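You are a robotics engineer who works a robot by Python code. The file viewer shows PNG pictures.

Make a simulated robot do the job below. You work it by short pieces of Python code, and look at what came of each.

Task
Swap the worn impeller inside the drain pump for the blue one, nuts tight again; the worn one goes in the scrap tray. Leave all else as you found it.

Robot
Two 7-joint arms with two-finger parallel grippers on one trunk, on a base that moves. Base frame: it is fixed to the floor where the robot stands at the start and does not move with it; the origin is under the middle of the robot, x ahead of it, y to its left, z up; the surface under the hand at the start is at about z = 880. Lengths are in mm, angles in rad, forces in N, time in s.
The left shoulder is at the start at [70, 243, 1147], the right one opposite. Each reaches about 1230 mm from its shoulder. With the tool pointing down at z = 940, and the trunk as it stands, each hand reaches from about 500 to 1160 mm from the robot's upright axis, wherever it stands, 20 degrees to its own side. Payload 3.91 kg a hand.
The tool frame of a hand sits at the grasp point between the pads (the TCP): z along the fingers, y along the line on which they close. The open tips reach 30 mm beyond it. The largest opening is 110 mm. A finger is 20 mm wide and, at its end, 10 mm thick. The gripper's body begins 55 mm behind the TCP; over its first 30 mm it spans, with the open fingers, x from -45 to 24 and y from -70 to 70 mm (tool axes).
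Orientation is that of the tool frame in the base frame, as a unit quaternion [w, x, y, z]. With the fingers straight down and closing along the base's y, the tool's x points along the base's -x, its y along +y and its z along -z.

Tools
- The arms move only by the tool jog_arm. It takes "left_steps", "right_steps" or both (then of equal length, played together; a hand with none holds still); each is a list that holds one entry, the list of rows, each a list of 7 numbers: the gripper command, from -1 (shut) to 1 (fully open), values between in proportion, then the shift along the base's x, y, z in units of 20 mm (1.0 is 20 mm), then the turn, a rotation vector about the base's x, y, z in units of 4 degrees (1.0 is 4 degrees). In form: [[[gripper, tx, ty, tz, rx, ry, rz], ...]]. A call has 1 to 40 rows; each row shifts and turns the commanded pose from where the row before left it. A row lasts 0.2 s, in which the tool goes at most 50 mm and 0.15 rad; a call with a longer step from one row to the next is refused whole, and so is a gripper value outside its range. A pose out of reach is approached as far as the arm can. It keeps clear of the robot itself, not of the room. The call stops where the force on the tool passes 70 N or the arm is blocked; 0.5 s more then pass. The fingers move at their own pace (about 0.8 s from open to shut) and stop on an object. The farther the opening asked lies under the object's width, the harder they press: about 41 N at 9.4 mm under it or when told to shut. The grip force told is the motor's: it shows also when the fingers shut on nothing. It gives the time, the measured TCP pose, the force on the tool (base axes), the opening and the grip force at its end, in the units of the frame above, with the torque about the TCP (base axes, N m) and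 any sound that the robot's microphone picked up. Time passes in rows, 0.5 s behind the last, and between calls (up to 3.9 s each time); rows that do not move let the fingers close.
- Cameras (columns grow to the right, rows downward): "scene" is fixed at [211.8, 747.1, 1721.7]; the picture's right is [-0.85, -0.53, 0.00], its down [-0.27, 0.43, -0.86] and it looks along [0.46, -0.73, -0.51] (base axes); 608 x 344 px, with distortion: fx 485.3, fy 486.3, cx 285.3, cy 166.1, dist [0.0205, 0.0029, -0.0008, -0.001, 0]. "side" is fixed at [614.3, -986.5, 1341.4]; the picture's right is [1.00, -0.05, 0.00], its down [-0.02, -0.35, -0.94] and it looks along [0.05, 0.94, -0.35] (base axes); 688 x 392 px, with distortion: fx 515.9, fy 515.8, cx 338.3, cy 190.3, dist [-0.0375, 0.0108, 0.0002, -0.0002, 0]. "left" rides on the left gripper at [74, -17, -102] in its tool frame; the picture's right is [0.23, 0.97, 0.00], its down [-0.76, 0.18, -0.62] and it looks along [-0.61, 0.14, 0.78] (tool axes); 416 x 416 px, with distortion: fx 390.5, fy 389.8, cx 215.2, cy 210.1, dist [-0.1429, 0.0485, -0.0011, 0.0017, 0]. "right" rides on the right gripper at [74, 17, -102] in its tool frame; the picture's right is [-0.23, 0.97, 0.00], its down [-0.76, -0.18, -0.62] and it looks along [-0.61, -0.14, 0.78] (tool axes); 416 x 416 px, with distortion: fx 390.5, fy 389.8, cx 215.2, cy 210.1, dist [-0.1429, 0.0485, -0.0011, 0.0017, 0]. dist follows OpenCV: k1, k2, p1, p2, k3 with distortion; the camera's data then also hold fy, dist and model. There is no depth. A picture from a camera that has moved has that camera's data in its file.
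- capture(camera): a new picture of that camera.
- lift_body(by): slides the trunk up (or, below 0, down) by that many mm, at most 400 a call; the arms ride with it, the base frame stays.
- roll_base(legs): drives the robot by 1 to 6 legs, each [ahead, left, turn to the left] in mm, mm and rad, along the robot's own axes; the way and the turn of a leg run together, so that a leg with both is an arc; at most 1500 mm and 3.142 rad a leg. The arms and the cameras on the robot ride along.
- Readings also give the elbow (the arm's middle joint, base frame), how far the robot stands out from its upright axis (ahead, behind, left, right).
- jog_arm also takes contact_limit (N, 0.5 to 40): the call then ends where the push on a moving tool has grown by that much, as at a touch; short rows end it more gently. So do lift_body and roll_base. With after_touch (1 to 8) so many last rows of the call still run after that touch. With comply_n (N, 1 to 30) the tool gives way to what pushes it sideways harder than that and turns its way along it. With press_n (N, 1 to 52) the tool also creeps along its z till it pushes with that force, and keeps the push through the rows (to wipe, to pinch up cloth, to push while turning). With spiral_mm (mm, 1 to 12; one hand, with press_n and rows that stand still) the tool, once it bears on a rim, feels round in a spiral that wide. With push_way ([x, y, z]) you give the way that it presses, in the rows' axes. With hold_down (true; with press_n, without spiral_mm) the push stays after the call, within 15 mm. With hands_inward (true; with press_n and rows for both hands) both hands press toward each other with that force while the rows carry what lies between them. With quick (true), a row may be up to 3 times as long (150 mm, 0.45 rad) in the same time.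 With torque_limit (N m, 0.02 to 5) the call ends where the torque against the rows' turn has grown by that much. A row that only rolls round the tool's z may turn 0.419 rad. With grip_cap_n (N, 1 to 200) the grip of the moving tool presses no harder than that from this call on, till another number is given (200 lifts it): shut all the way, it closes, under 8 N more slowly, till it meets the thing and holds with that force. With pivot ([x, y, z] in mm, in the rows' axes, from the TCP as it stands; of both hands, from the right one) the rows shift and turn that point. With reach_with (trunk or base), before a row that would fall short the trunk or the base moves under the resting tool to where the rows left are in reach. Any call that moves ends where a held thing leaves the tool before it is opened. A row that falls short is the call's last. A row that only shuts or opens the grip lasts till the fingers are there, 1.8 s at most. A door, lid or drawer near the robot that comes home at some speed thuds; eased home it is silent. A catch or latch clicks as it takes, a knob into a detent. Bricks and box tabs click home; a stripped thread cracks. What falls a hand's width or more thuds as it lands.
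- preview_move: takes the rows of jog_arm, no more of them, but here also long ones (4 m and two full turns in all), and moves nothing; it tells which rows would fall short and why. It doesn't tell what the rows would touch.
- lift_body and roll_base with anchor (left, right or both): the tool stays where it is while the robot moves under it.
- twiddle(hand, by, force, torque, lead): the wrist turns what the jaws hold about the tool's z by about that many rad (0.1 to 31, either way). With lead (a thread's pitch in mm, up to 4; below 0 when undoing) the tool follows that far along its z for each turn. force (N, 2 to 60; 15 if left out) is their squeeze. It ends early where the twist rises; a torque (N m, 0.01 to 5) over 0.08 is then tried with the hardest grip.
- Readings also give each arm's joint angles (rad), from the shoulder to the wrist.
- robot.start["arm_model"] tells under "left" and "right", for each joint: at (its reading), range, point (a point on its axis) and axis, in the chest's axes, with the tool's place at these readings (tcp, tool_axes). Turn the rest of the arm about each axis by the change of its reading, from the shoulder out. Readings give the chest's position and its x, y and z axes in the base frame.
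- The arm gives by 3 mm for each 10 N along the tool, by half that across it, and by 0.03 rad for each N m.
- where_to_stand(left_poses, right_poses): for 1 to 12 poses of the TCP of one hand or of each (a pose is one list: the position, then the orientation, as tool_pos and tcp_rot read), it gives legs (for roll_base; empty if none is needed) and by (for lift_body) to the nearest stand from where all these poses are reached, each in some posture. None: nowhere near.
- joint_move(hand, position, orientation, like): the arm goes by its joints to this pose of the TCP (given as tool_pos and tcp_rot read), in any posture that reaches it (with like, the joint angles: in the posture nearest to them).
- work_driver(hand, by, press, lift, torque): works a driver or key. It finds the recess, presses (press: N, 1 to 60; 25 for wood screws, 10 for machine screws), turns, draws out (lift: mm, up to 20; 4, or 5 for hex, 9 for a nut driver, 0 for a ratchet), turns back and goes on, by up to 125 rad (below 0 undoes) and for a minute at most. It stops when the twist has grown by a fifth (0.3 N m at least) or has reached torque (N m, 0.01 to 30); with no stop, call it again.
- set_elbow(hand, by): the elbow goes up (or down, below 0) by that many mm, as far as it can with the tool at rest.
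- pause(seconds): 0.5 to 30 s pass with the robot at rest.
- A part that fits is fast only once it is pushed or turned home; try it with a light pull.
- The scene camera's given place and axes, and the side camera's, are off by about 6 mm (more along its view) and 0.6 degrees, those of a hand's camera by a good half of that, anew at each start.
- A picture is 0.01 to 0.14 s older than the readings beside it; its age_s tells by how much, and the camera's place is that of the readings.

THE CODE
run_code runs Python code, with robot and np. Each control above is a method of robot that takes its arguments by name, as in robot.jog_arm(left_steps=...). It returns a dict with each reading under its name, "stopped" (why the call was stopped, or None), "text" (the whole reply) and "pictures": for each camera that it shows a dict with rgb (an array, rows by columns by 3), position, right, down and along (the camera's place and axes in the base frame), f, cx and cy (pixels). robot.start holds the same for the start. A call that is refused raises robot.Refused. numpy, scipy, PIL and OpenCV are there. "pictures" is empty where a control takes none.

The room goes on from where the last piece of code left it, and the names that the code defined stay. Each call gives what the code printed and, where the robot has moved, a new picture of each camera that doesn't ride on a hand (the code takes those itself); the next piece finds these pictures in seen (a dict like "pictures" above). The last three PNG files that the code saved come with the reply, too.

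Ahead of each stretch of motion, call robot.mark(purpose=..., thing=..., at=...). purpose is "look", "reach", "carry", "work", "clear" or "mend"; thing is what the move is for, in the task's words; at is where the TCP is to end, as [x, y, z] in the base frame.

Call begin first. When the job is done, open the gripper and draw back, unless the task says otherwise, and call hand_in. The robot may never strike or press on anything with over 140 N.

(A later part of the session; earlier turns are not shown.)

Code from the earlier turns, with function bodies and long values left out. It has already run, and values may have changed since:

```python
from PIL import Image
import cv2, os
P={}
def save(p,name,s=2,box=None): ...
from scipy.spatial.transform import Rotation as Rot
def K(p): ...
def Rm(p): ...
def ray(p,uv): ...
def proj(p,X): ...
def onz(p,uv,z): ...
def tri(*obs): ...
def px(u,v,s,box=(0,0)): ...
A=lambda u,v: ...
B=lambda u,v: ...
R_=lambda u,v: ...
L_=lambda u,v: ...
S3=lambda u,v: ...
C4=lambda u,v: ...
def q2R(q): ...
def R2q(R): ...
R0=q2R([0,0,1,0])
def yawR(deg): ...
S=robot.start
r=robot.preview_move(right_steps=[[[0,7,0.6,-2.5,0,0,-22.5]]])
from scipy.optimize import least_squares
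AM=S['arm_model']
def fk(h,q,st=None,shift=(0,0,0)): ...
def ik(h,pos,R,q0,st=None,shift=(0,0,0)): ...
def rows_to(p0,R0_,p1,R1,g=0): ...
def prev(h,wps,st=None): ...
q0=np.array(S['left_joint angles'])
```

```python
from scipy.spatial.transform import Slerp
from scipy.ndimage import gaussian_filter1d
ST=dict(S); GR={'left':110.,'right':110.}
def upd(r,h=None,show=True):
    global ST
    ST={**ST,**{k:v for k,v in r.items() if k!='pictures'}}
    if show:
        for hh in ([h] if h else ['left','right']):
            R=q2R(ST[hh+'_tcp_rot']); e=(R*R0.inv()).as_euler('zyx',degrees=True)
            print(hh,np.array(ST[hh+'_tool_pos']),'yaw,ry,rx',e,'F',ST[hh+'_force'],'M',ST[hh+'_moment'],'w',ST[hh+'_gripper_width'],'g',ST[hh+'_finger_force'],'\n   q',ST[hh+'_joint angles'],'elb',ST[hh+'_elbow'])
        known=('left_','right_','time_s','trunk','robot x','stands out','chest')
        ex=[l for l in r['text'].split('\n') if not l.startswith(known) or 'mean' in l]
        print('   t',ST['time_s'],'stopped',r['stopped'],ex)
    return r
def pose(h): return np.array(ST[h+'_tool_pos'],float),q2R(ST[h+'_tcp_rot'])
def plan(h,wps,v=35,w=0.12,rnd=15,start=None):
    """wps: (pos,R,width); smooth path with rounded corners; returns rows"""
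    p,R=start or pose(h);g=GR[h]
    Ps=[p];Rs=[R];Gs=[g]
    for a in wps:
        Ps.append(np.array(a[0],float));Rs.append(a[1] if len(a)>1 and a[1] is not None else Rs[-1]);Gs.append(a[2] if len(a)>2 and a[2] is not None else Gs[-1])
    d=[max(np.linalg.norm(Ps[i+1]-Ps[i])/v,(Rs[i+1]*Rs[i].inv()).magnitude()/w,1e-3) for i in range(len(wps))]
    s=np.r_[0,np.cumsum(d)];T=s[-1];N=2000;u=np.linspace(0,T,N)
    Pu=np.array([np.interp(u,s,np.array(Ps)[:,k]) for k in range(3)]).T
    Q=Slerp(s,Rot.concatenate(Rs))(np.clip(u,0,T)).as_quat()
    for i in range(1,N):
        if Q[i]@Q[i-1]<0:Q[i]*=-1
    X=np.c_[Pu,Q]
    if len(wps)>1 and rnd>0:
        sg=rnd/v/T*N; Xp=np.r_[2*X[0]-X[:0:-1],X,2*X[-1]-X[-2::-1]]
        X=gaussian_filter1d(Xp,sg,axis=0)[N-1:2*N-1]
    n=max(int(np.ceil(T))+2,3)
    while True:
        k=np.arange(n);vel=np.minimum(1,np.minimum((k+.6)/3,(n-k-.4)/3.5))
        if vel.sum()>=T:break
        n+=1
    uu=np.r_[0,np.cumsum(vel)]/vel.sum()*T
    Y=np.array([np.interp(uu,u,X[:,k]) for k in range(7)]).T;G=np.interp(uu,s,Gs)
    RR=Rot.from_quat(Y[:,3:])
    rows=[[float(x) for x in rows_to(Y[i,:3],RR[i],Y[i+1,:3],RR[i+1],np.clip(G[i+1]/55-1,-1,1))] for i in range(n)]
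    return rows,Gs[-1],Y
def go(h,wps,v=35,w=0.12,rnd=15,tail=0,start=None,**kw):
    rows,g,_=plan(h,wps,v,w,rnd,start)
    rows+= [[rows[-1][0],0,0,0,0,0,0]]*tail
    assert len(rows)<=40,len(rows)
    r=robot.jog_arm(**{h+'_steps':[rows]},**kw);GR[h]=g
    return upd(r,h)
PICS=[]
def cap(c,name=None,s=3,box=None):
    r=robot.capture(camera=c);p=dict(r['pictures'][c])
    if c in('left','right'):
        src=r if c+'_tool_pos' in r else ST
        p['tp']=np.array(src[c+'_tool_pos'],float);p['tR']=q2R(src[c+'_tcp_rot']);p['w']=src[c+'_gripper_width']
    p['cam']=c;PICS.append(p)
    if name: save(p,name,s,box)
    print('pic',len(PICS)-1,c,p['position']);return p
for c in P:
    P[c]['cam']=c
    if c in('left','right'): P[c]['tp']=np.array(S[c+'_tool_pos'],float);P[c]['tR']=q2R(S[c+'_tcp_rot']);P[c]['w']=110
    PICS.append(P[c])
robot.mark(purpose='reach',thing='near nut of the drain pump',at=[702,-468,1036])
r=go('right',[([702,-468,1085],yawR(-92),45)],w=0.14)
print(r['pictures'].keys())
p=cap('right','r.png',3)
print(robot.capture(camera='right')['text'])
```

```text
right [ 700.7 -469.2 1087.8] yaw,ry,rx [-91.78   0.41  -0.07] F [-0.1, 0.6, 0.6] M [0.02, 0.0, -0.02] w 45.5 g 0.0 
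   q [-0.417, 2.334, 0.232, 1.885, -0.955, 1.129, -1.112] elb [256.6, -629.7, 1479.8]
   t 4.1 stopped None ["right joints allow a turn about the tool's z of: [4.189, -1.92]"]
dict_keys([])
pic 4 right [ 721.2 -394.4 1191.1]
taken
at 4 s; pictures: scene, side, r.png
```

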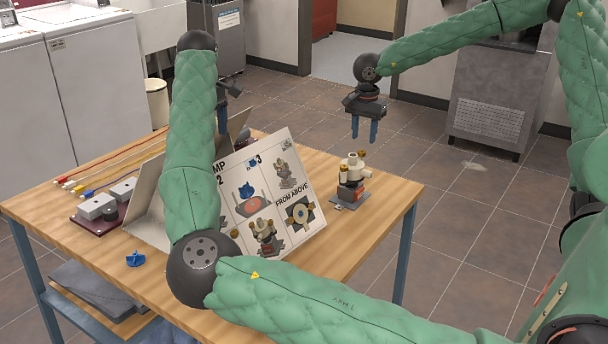

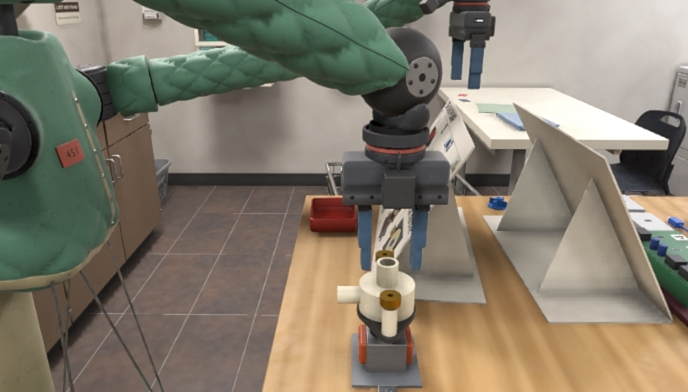

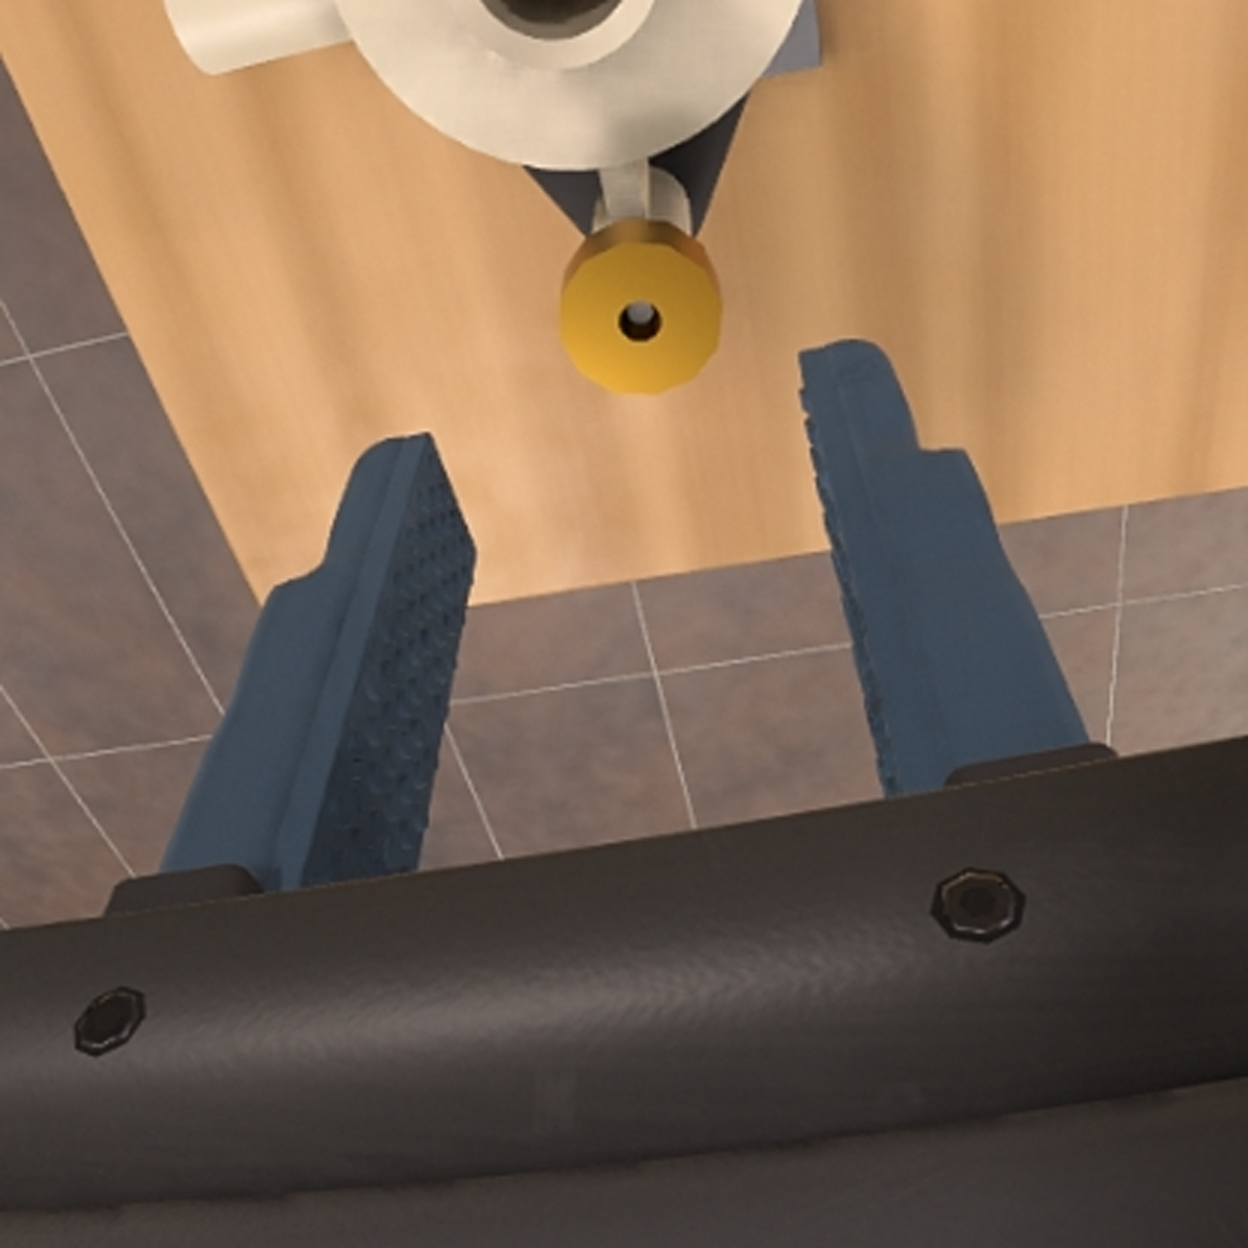

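```python
p=PICS[4]
print(p['tR'].inv().apply(p['position']-p['tp']),np.round(p['tR'].as_matrix().T@Rm(p),4).tolist())
for i in range(2):
    q=robot.capture(camera='right')['pictures']['right'];print(q['position'],np.round(q['along'],4).tolist())
print(r['text'])
save(PICS[4],'a.png',8,(120,60,290,200))
im=np.hstack([PICS[3]['rgb'][150:210,40:100],PICS[3]['rgb'][85:145,340:400]])
save(im,'b.png',10)
ps=cap('side','c.png',8,(330,190,450,350))
```

```text
[  75.24   17.43 -103.54] [[-0.2254, -0.7639, -0.6047], [0.9743, -0.1773, -0.1392], [-0.0008, -0.6205, 0.7842]]
[ 721.2 -394.4 1191.1] [-0.1635, -0.601, -0.7823]
[ 721.2 -394.4 1191.1] [-0.1635, -0.601, -0.7823]
time_s: 4.1
left_tool_pos: [903.5, -9.4, 1224.5]
left_tcp_rot: [-0.001, 0.0, 1.0, 0.002]
left_force: [-0.4, -0.2, -0.4]
left_moment: [0.0, 0.02, 0.0]
left_gripper_width: 110.3
left_finger_force: 0.0
left_joint angles: [1.7, 0.257, -1.213, 1.194, 1.538, -1.974, 0.953]
left_elbow: [595.9, 347.6, 1230.6]
right_tool_pos: [700.7, -469.2, 1087.8]
right_tcp_rot: [-0.002, 0.718, 0.696, -0.003]
right_force: [-0.1, 0.6, 0.6]
right_moment: [0.02, 0.0, -0.02]
right_gripper_width: 45.5
right_finger_force: 0.0
right_joint angles: [-0.417, 2.334, 0.232, 1.885, -0.955, 1.129, -1.112]
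right_elbow: [256.6, -629.7, 1479.8]
right joints allow a turn about the tool's z of: [4.189, -1.92]
trunk travel left (down, up): [-592.0, 348.0]
robot x, y, heading: [-1.2, -0.8, 0.0]
stands out: [970.0, 270.0, 440.0, 729.0]
chest position: [12.0, -3.3, 1145.8]
chest axes: [[1.0, 0.0001, -0.01], [0.0, 1.0, 0.0029], [0.01, -0.0029, 0.9999]]
pic 5 side [ 614.3 -986.5 1341.4]
at 4 s; pictures: a.png, b.png, c.png
```

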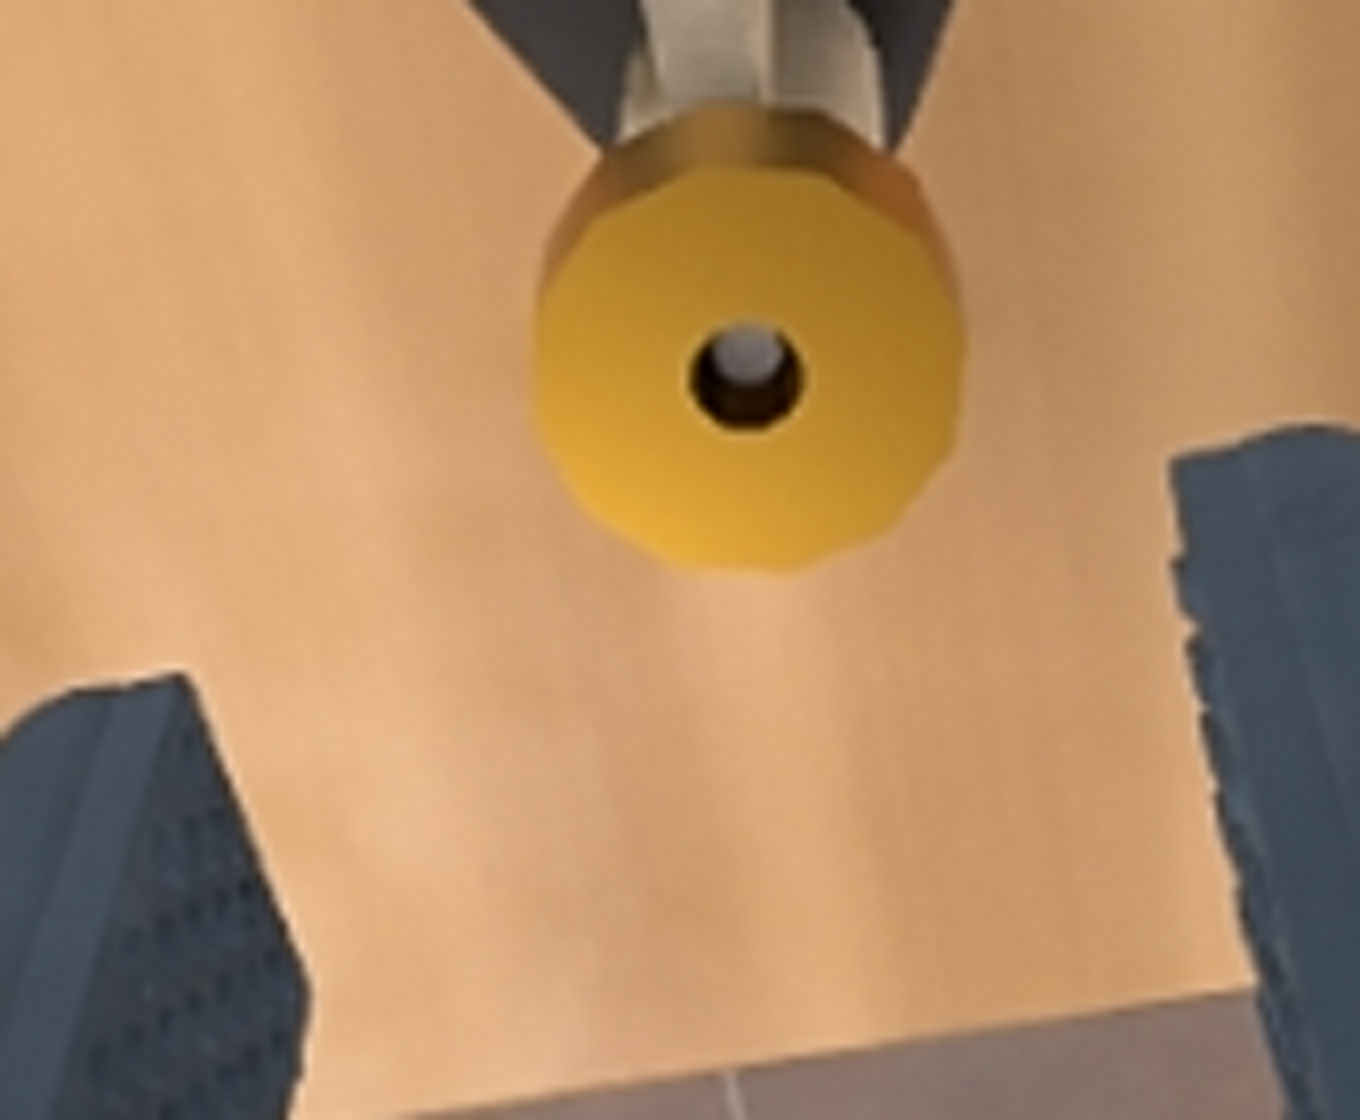

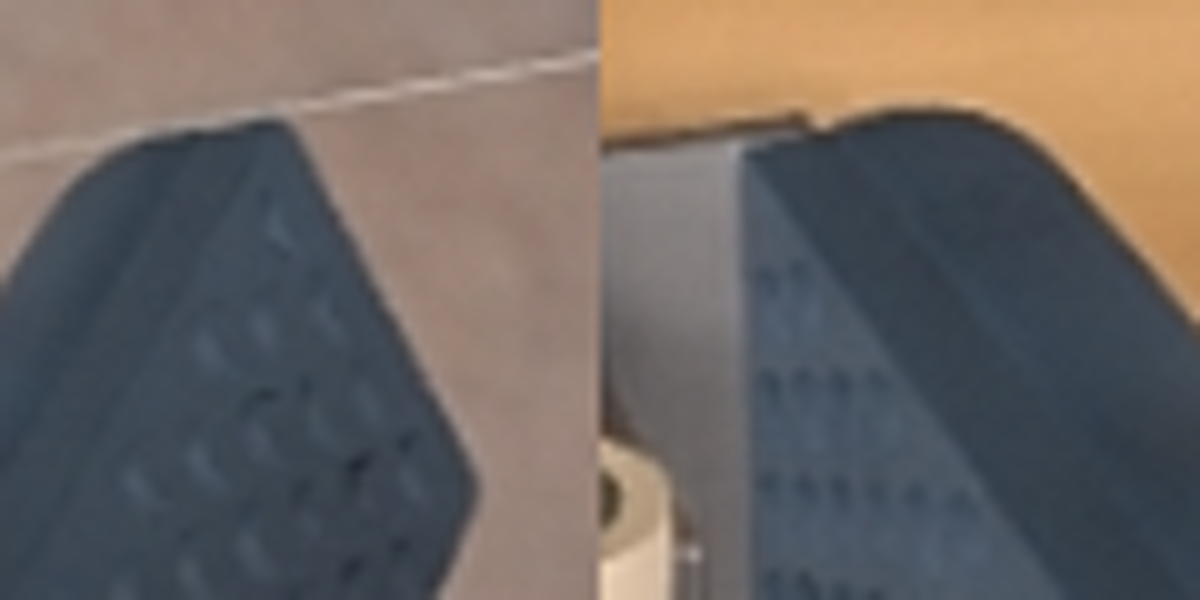

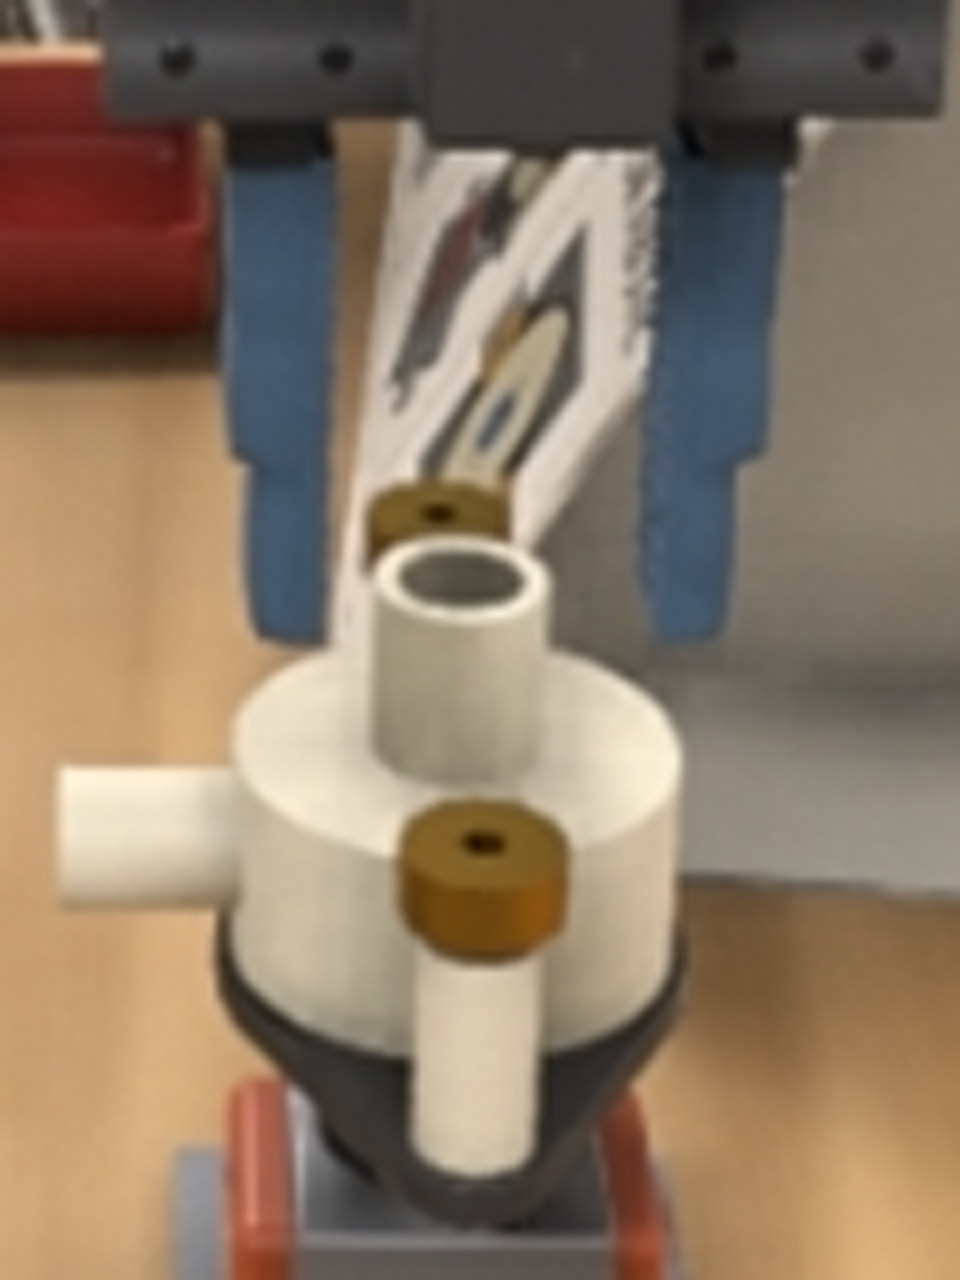

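```python
q=robot.capture(camera='left')['pictures']['left'];print(q['position'],np.round(q['along'],4).tolist(),np.round(q['right'],4).tolist())
NOM={'right':(np.array([74,17,-102.]),Rot.from_matrix([[-0.2274,-0.7614,-0.607],[0.9738,-0.1789,-0.1404],[-0.0017,-0.6231,0.7822]])),
     'left':(np.array([74,-17,-102.]),Rot.from_matrix([[0.2274,-0.7614,-0.607],[0.9738,0.1789,0.1404],[0.0017,-0.6231,0.7822]]))}
def toolcam(p,x):
    t,R=NOM[p['cam']];R=(Rot.from_rotvec(x[3:6])*R).as_matrix()
    q=dict(p);q.update(position=t+x[:3],right=R[:,0],down=R[:,1],along=R[:,2]);return q
def toolpose_from_cam(p):
    t,R=NOM[p['cam']];Rt=Rot.from_matrix(Rm(p))*R.inv();return p['position']-Rt.apply(t),Rt
for i in (2,3,4):
    t,R=toolpose_from_cam(PICS[i]);print(t,(R*R0.inv()).as_euler('zyx',degrees=True),PICS[i]['tp'])
FO=[((1,-1,110),px(290,118,10,(40,150))),((-1,-1,110),px(482,488,10,(40,150))),((1,1,110),px(143,149,10,(340,85))),((-1,1,110),px(678,328,5,(220,80))),
    ((1,-1,45.3),px(186,671,8,(120,60))),((-1,-1,45.3),px(313,990,8,(120,60))),((1,1,45.3),px(1169,459,8,(120,60)))]
def f(x):
    c=toolcam(PICS[3],x);r=[]
    for (sx,sy,w),uv in FO: r+=list((proj(c,[sx*x[6],sy*(w/2+x[7]),30])-uv)/0.5)
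    return np.r_[r,x[:3]/3,x[3:6]/0.006,(x[6]-10)/1,x[7]/0.5]
s=least_squares(f,np.r_[np.zeros(6),10,0]);print(s.x[:3],np.degrees(s.x[3:6]),s.x[6:],s.fun)
```

```text
[ 830.4  -27.  1326.1] [0.6035, 0.1461, -0.7839] [-0.2287, 0.9735, 0.0054]
[ 904.51  -11.08 1223.9 ] [0.   0.11 0.12] [ 904.9  -10.3 1225.4]
[ 563.5 -481.1 1145.1] [ 0.  0. -0.] [ 562.7 -479.7 1144.1]
[ 701.33 -467.66 1089.08] [-91.67   0.41   0.12] [ 700.7 -469.2 1087.8]
[-0.2   2.68 -0.  ] [0.01 0.01 0.15] [9.6 1. ] [-1.03 -0.65 -0.01 -0.22 -0.11 -0.   -0.11 -0.41  0.98  0.3   0.42  0.56 -0.12  0.38 -0.07  0.89 -0.    0.04  0.04  0.45 -0.4   2.  ]
at 4 s; pictures: none, as the robot has not moved
```

```python
def tpose(p):
    t,R=toolpose_from_cam(p)
    return (t+p['tp'])/2,Rot.concatenate([R,p['tR']]).mean()
def wcam(p,x,d=np.zeros(6)):
    q=dict(p)
    if p['cam'] in NOM:
        t,R=tpose(p);t=t+d[:3];R=Rot.from_rotvec(d[3:])*R;c=toolcam(p,x)
        q.update(position=t+R.apply(c['position']),right=R.apply(c['right']),down=R.apply(c['down']),along=R.apply(c['along']))
    else:
        R=Rot.from_rotvec(x[3:6]);q.update(position=p['position']+x[:3],right=R.apply(p['right']),down=R.apply(p['down']),along=R.apply(p['along']))
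    return q
c3=lambda u,v:(3,px(u,v,5,(220,80)));c4=lambda u,v:(4,px(u,v,8,(120,60)));c5=lambda u,v:(5,px(u,v,8,(330,190)));c0=lambda u,v:(0,px(u,v,7,(200,115)));c1=lambda u,v:(1,px(u,v,7,(300,180)))
OBS={'nutR':[c3(246,780),c4(747,375),c5(482,843),c0(1133,257)],
     'nutL':[c5(437,513),c0(1008,358)],
     'inlet':[c3(623,796),c5(461,579),c0(1069,275)],
     'pl--':[c3(160,162),c1(364,1437),c0(1196,551)],
     'pl+-':[(4,px(820,64,3)),c1(856,1440)],
     'outlet':[c3(558,274),c5(59,836),c0(1198,417)],
     'tab':[(3,px(147,44,2)),(0,px(1272,556,3))]}
FOBS={'right':FO,'left':[]}
XO=[(4,5,(-1,-1,45.3),c5(328,641)[1]),(4,5,(-1,1,45.3),c5(655,643)[1])]
def BA():
    names=list(OBS);hp=sorted({i for o in OBS.values() for i,_ in o if PICS[i]['cam'] in NOM}|{a[0] for a in XO})
    cams=['right','left','side','scene']
    X0=np.array([tri(*[(PICS[i],uv) for i,uv in OBS[n]])[0] for n in names])
    def un(x):
        return {c:x[6*k:6*k+6] for k,c in enumerate(cams)},x[24:26],{i:x[26+6*k:32+6*k] for k,i in enumerate(hp)},dict(zip(names,x[26+6*len(hp):].reshape(-1,3)))
    def f(x):
        C,g,D,X=un(x);r=[];cc={}
        def cam(i):
            if i not in cc: cc[i]=wcam(PICS[i],C[PICS[i]['cam']],D.get(i,np.zeros(6)))
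            return cc[i]
        for n in names:
            for i,uv in OBS[n]: r+=list((proj(cam(i),X[n])-uv)/0.5)
        for h,k in(('right',3),('left',2)):
            c=toolcam(PICS[k],C[h])
            for (sx,sy,w),uv in FOBS[h]: r+=list((proj(c,[sx*g[0],sy*(w/2+g[1]),30])-uv)/0.6)
        for ih,ic,(sx,sy,w),uv in XO:
            t,R=tpose(PICS[ih]);d=D[ih];Y=t+d[:3]+(Rot.from_rotvec(d[3:])*R).apply([sx*g[0],sy*(w/2+g[1]),30])
            r+=list((proj(cam(ic),Y)-uv)/0.5)
        n0=len(r)
        for c in cams: r+=list(C[c][:3]/(2.5 if c in NOM else 6))+list(C[c][3:]/(0.005 if c in NOM else .009))
        for i in hp: r+=list(D[i][:3]/.6)+list(D[i][3:]/.002)
        f.n0=n0
        return np.r_[r,(g[0]-10)/1,g[1]/1]
    s=least_squares(f,np.r_[np.zeros(24),10,0,np.zeros(6*len(hp)),X0.ravel()],x_scale='jac')
    C,g,D,X=un(s.x);sd=un(np.sqrt(np.diag(np.linalg.inv(s.jac.T@s.jac))))
    for c in cams: print(c,C[c][:3],np.degrees(C[c][3:]))
    print('g',g,'res',s.fun[:f.n0])
    for n in names: print(n,X[n],'+-',sd[3][n])
    for i in hp: print(i,tpose(PICS[i])[0]+D[i][:3],D[i][:3])
    return C,g,D,X
CAL,g_,DD,XX=BA()
def cw(i): return wcam(PICS[i],CAL[PICS[i]['cam']],DD.get(i,np.zeros(6)))
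def ct(i): return toolcam(PICS[i],CAL[PICS[i]['cam']])
def ony(p,uv,y):
    o,d=ray(p,uv); return o+d*(y-o[1])/d[1]
z=XX['nutR'][2]
print('nut dia',np.linalg.norm(onz(cw(4),c4(967,345)[1],z)-onz(cw(4),c4(534,415)[1],z)))
print('nut bottom',ony(cw(5),c5(485,962)[1],XX['nutR'][1]-12),'boss bottom',ony(cw(5),c5(475,1178)[1],XX['nutR'][1]-9))
yc=XX['inlet'][1]
print('housing top',ony(cw(5),c5(236,745)[1],yc),ony(cw(5),c5(683,755)[1],yc),'inlet',ony(cw(5),c5(372,579)[1],yc),ony(cw(5),c5(551,579)[1],yc))
```

```text
right [0.04 2.34 0.08] [-0.1  -0.08  0.11]
left [-0.  0.  0.] [-0.  0. -0.]
side [ 1.42 -3.88  2.98] [0.1  0.27 0.06]
scene [-0.64 -0.24  0.23] [-0.28 -0.12 -0.13]
g [9.61 0.98] res [-0.07  0.1  -0.32 -0.12  0.5   0.3  -0.1  -0.79 -0.16  0.09 -0.31 -0.22  0.01  0.13  0.07 -0.03  0.41  0.51  0.12 -0.16  0.09  0.14 -0.04 -0.54
  0.29 -0.01 -0.5   0.04 -0.18  0.19 -0.12 -0.35  0.07  0.99 -0.   -0.   -0.01 -0.   -0.89 -0.49  0.01 -0.09 -0.1  -0.05 -0.2  -0.43  0.97  0.24
  0.49  0.48 -0.    0.27 -0.71  0.53  0.8  -0.74]
nutR [ 702.01 -466.98 1018.43] +- [0.61 0.57 0.82]
nutL [ 709.36 -359.92 1017.75] +- [1.07 1.91 1.36]
inlet [ 706.08 -410.94 1032.42] +- [0.9  0.76 0.98]
pl-- [ 657.55 -462.29  884.44] +- [0.94 0.94 1.59]
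pl+- [ 746.6  -468.45  884.54] +- [0.89 0.88 1.79]
outlet [ 641.96 -406.61  985.25] +- [0.83 0.79 1.17]
tab [ 533.74 -601.31  880.96] +- [1.12 1.93 4.02]
3 [ 563.3  -480.59 1144.74] [ 0.2  -0.19  0.14]
4 [ 700.81 -468.2  1088.27] [-0.2   0.23 -0.17]
nut dia 25.756297818703533
nut bottom [ 700.8  -478.98 1006.04] boss bottom [ 701.01 -475.98  966.17]
housing top [ 670.45 -410.94 1003.51] [ 743.27 -410.94  999.03] inlet [ 691.81 -410.94 1032.86] [ 720.46 -410.94 1031.91]
at 4 s; pictures: none, as the robot has not moved
```

```python
t4=tpose(PICS[4])
r=go('right',[([702,-467,1038.5],yawR(-92),36)],v=14,start=(t4[0]+DD[4][:3],t4[1]))
p=cap('right','r.png',5,(110,60,330,260))
ps=cap('side','c.png',8,(330,220,450,350))
def showp(i):
    t,R=tpose(PICS[i]);print('pose',i,t,(R*R0.inv()).as_euler('zyx',degrees=True));return t,R
showp(6)
```

```text
right [ 701.  -467.2 1035.8] yaw,ry,rx [-92.11  -0.08   0.08] F [-0.1, 1.1, 0.4] M [-0.04, 0.0, -0.03] w 36.0 g 0.0 
   q [-0.476, 2.328, 0.218, 1.908, -1.002, 1.045, -1.075] elb [273.0, -631.1, 1464.2]
   t 6.0 stopped None ["right joints allow a turn about the tool's z of: [4.189, -2.094]"]
pic 6 right [ 720.5 -393.7 1140. ]
pic 7 side [ 614.3 -986.5 1341.4]
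pose 6 [ 700.82 -466.99 1036.83] [-92.2   -0.07   0.09]
at 6 s; pictures: scene, side, r.png, c.png
```

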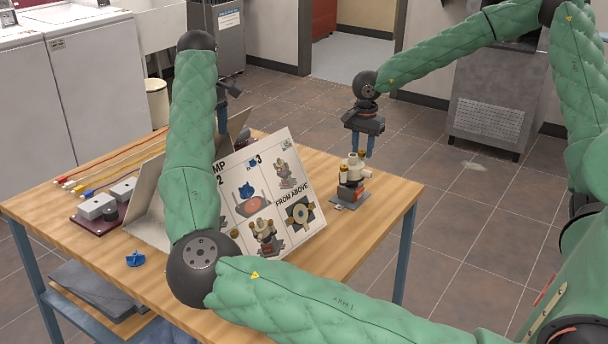

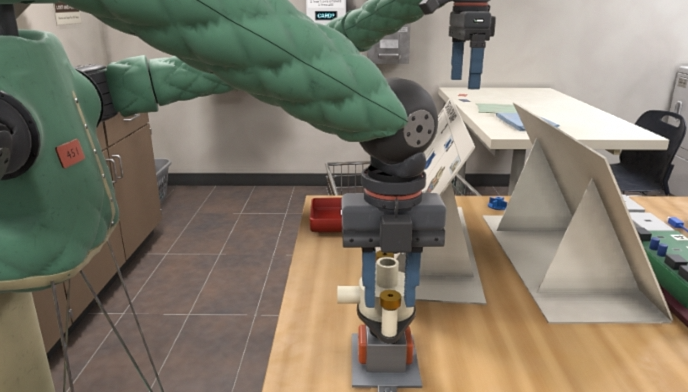

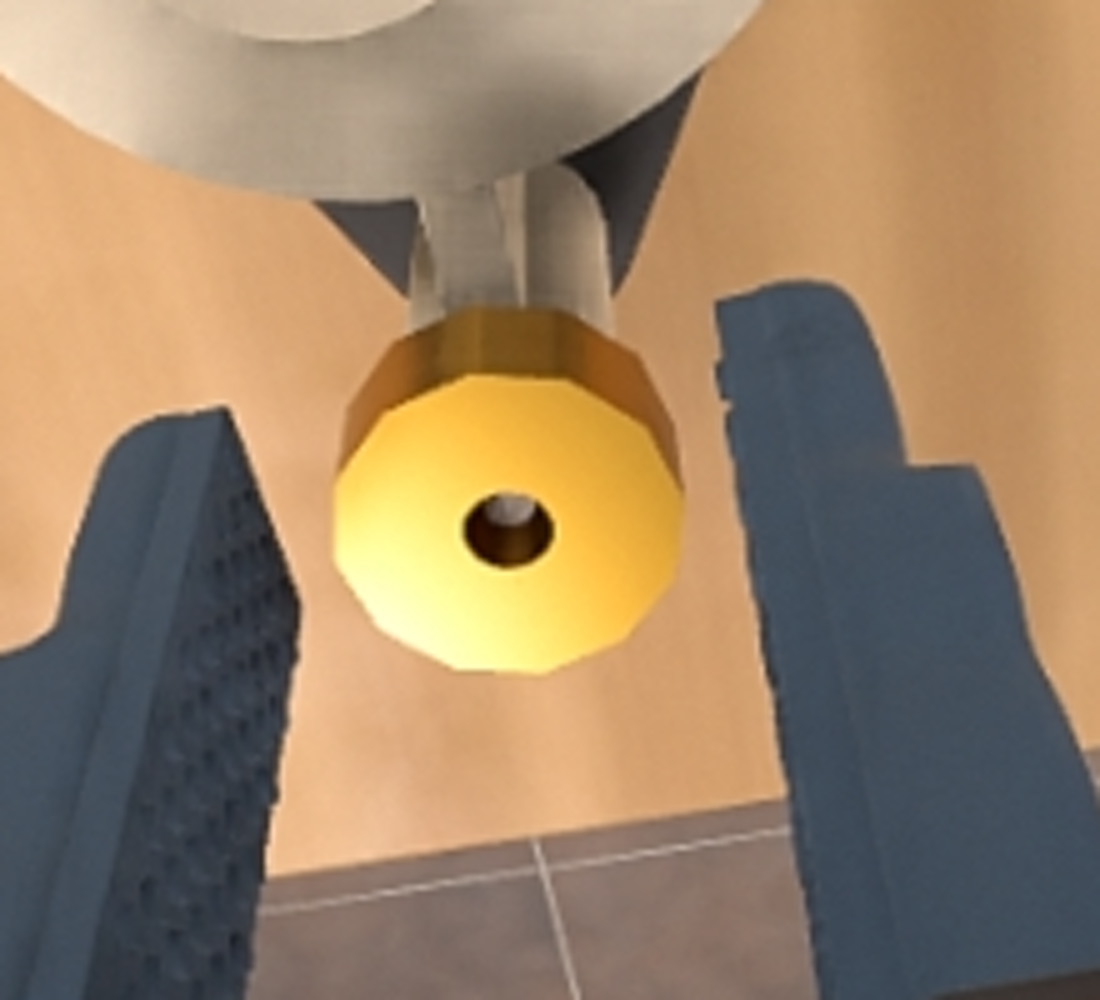

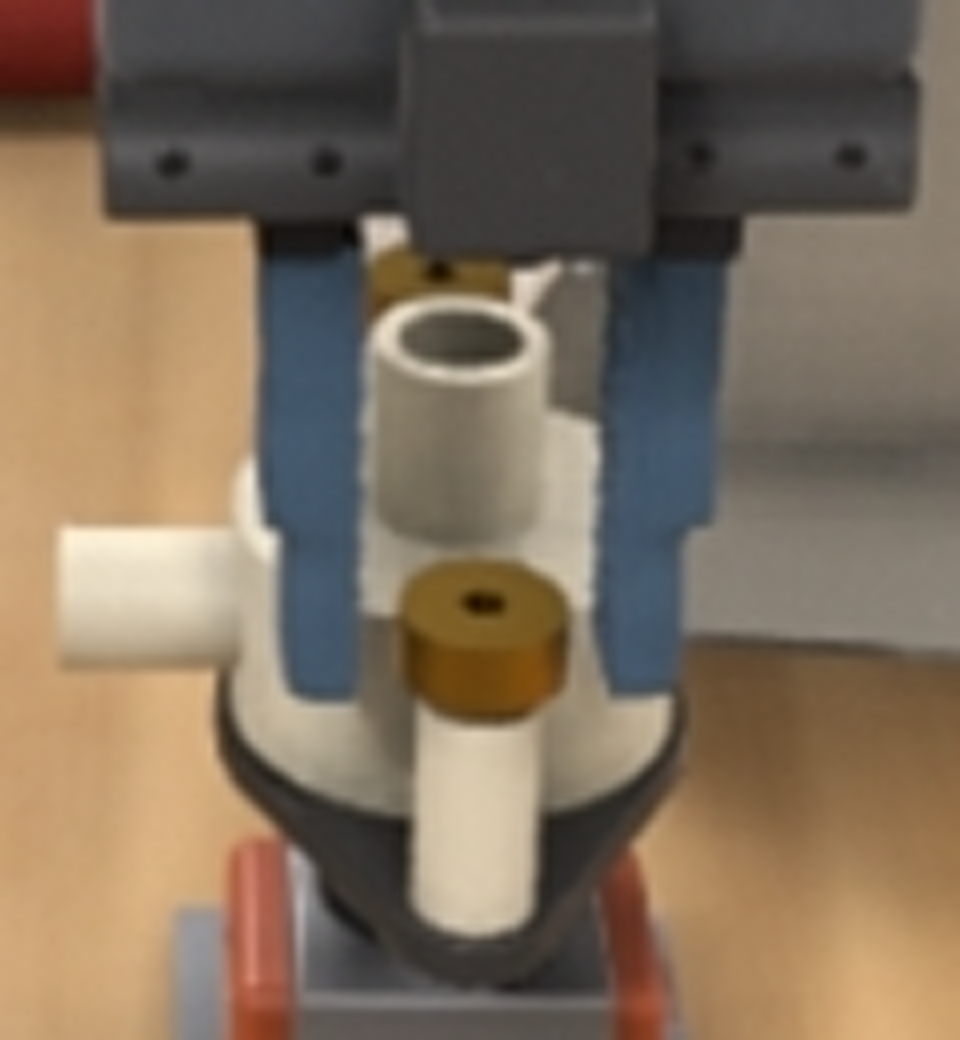

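```python
c6=lambda u,v:(6,px(u,v,5,(110,60)));c7=lambda u,v:(7,px(u,v,8,(330,220)))
OBS['nutR'].append(c6(509,530))
FO+= [((1,-1,36),c6(226,406)[1]),((-1,-1,36),c6(302,605)[1]),((1,1,36),c6(715,302)[1])]
XO+=[(6,7,(-1,-1,36),c7(354,699)[1]),(6,7,(-1,1,36),c7(610,696)[1])]
CAL,g_,DD,XX=BA()
t,R=tpose(PICS[6]);t=t+DD[6][:3];print('nut in tool',R.inv().apply(XX['nutR']-t))
c=ct(6)
cor=[(468,374),(566,378),(645,421),(685,493),(678,569),(627,637),(542,675),(452,670),(376,626),(333,556),(337,476),(386,411)]
zz=R.inv().apply(XX['nutR']-t)[2]
Y=np.array([onz(c,c6(*a)[1],zz) for a in cor]);print(Y.mean(0),np.linalg.norm(Y-Y.mean(0),axis=1),np.degrees(np.arctan2(*(Y-Y.mean(0))[:,[1,0]].T)))
```

```text
right [-0.39  2.44  0.2 ] [-0.05  0.02  0.12]
left [-0.  0.  0.] [-0.  0.  0.]
side [ 1.29 -4.68  3.76] [0.02 0.32 0.04]
scene [-0.56  0.16  0.4 ] [-0.26 -0.09 -0.13]
g [9.55 0.88] res [-0.06  0.02 -0.39 -0.28  0.48  0.31 -0.14 -0.81  0.09  0.14 -0.17  0.1  -0.33 -0.24  0.01  0.13  0.04 -0.03  0.36  0.49  0.09 -0.19  0.14  0.09
 -0.   -0.48  0.36 -0.01 -0.61  0.04 -0.21  0.11 -0.02 -0.42  0.05  0.96  0.01  0.02  0.08  0.02 -0.9  -0.57 -0.19 -0.39 -0.22  0.02 -0.26 -0.62
  1.14  0.15  0.52  0.17 -0.42  0.37  0.3   0.25 -0.35  1.03  0.54 -0.4  -0.41  0.19  0.52 -1.16 -0.16  0.52  0.16  0.33]
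nutR [ 701.94 -467.06 1017.63] +- [0.44 0.46 0.63]
nutL [ 709.3  -360.03 1016.93] +- [0.99 1.87 1.25]
inlet [ 706.03 -411.   1031.63] +- [0.8  0.69 0.85]
pl-- [ 657.31 -462.5   883.37] +- [0.82 0.86 1.36]
pl+- [ 746.54 -468.44  883.12] +- [0.74 0.76 1.5 ]
outlet [ 641.81 -406.7   984.46] +- [0.74 0.72 1.03]
tab [ 533.41 -601.87  879.85] +- [1.04 1.88 3.94]
3 [ 563.18 -480.59 1144.64] [ 0.08 -0.19  0.04]
4 [ 700.79 -468.21 1087.76] [-0.22  0.22 -0.68]
6 [ 700.95 -466.97 1037.42] [0.13 0.02 0.59]
nut in tool [-0.08  0.97 19.79]
[ 0.16  0.92 19.79] [12.84 12.9  13.12 13.14 13.1  13.29 13.59 13.58 13.29 13.15 13.01 12.88] [   1.18   31.81   60.93   90.29  119.21  150.59 -177.58 -147.93 -117.66  -87.23  -56.85  -28.  ]
at 6 s; pictures: none, as the robot has not moved
```

```python
robot.mark(purpose='work',thing='near nut: unscrew',at=[702,-467,1045])
r=upd(robot.twiddle(hand='right',by=-12.5,force=15,torque=1.0,lead=-1.0),'right')
p=cap('right','r.png',5,(110,60,330,260))
ps=cap('side','c.png',8,(330,220,450,350))
showp(len(PICS)-2)
```

```text
right [ 701.8 -467.4 1040.2] yaw,ry,rx [-94.62  -0.32  -0.01] F [0.5, 0.2, 0.3] M [0.02, -0.01, -0.02] w 39.6 g 0.2 
   q [-0.497, 2.267, 0.286, 1.906, -1.063, 1.105, -0.997] elb [271.9, -651.0, 1439.1]
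   t 44.6 stopped None ['left_mean force: [-0.06, 0.24, 0.05]', 'right_mean force: [-0.51, -0.96, -0.22]', 'fingers rolled: -12.497', 'strokes: 6']
pic 8 right [ 725.8 -395.9 1143.7]
pic 9 side [ 614.3 -986.5 1341.4]
pose 8 [ 702.56 -467.76 1040.84] [-94.61  -0.28   0.04]
at 45 s; pictures: scene, side, r.png, c.png
```

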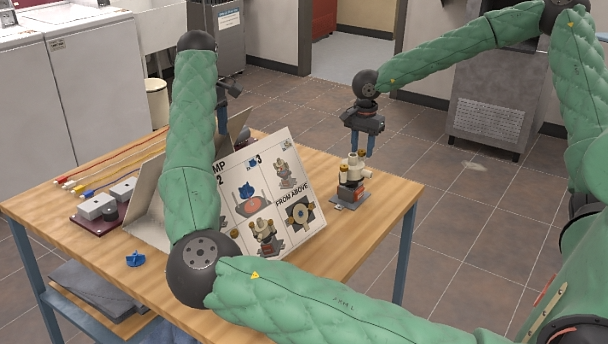

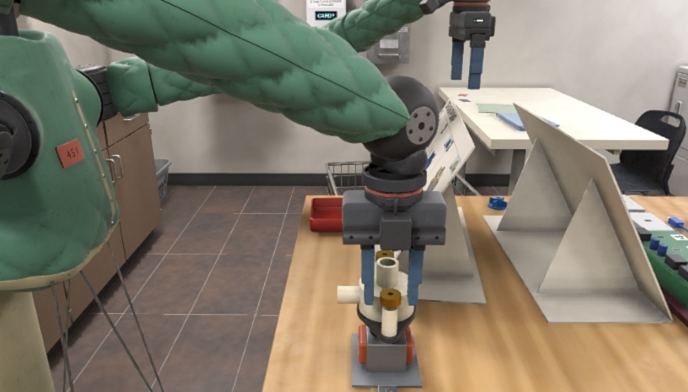

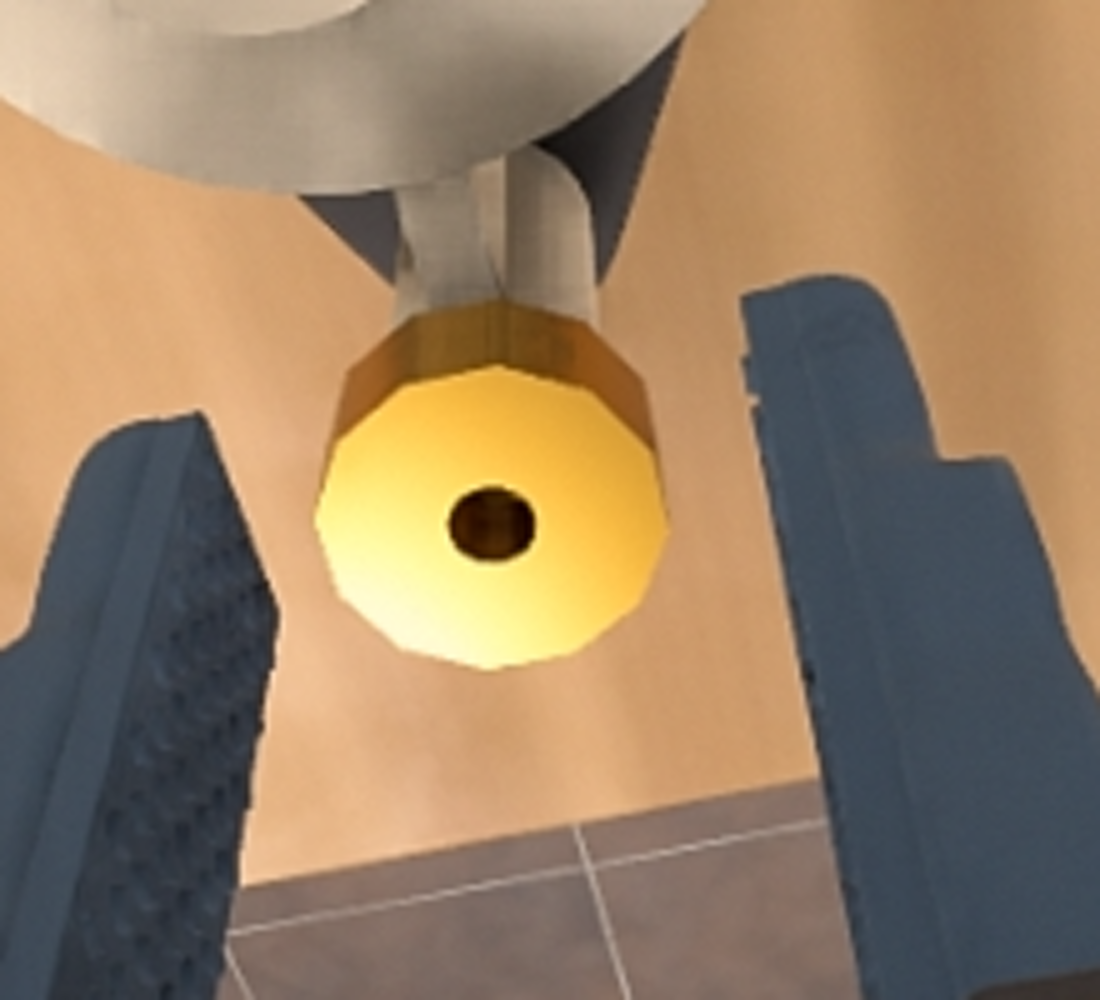

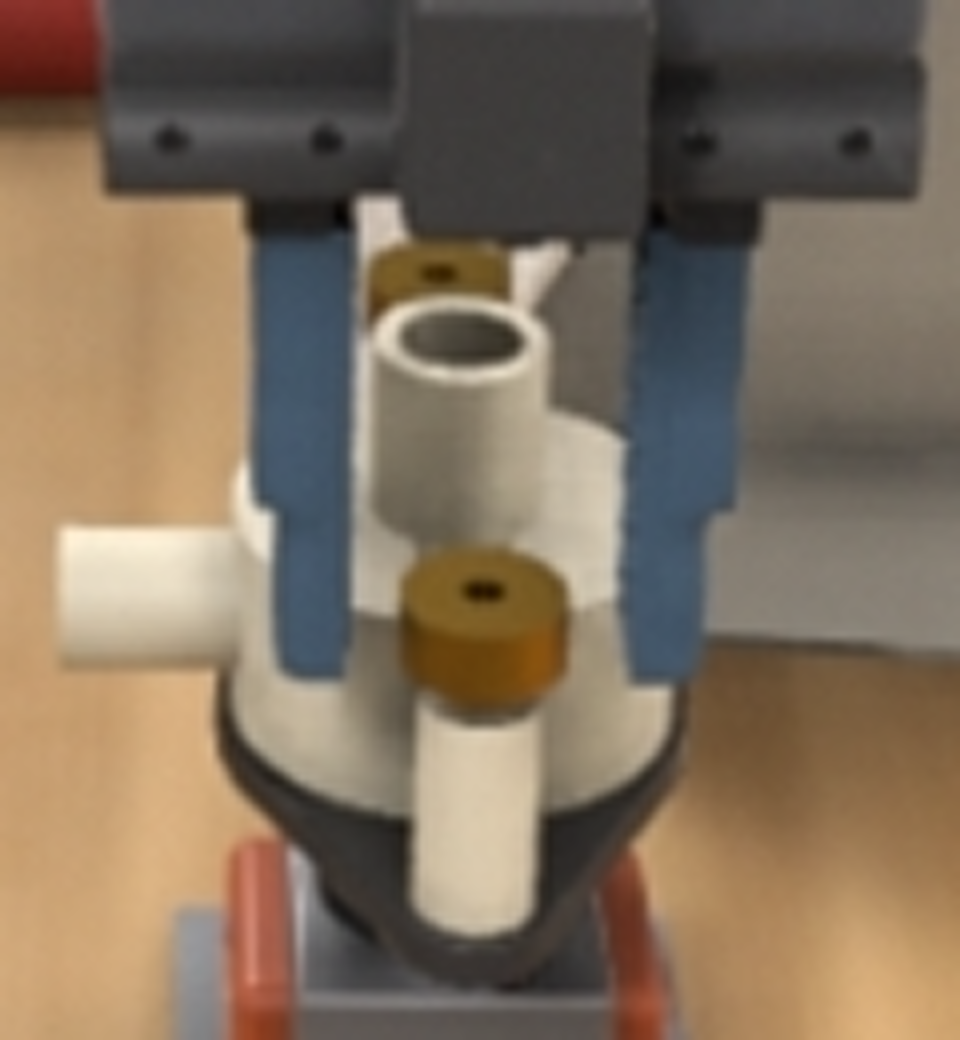

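```python
r=upd(robot.twiddle(hand='right',by=-31,force=15,torque=1.0,lead=-1.0),'right')
p=cap('right','r.png',5,(110,60,330,260))
ps=cap('side','c.png',8,(330,220,450,350))
showp(len(PICS)-2)
```

```text
right [ 701.2 -467.5 1043.2] yaw,ry,rx [ 5.85 -0.53  0.83] F [-0.7, 0.5, 0.0] M [0.01, 0.0, 0.01] w 38.7 g 0.0 
   q [-0.607, 2.103, 0.52, 1.908, -1.206, 1.274, -2.67] elb [260.1, -698.8, 1366.3]
   t 107.5 stopped None ['left_mean force: [-0.26, -0.45, 0.25]', 'right_mean force: [0.5, 0.39, -0.28]', 'fingers rolled: -20.595', 'strokes: 8']
pic 10 right [ 625.3 -461.1 1146.4]
pic 11 side [ 614.3 -986.5 1341.4]
pose 10 [ 701.42 -468.47 1044.13] [ 5.87 -0.54  0.69]
at 108 s; pictures: scene, side, r.png, c.png
```

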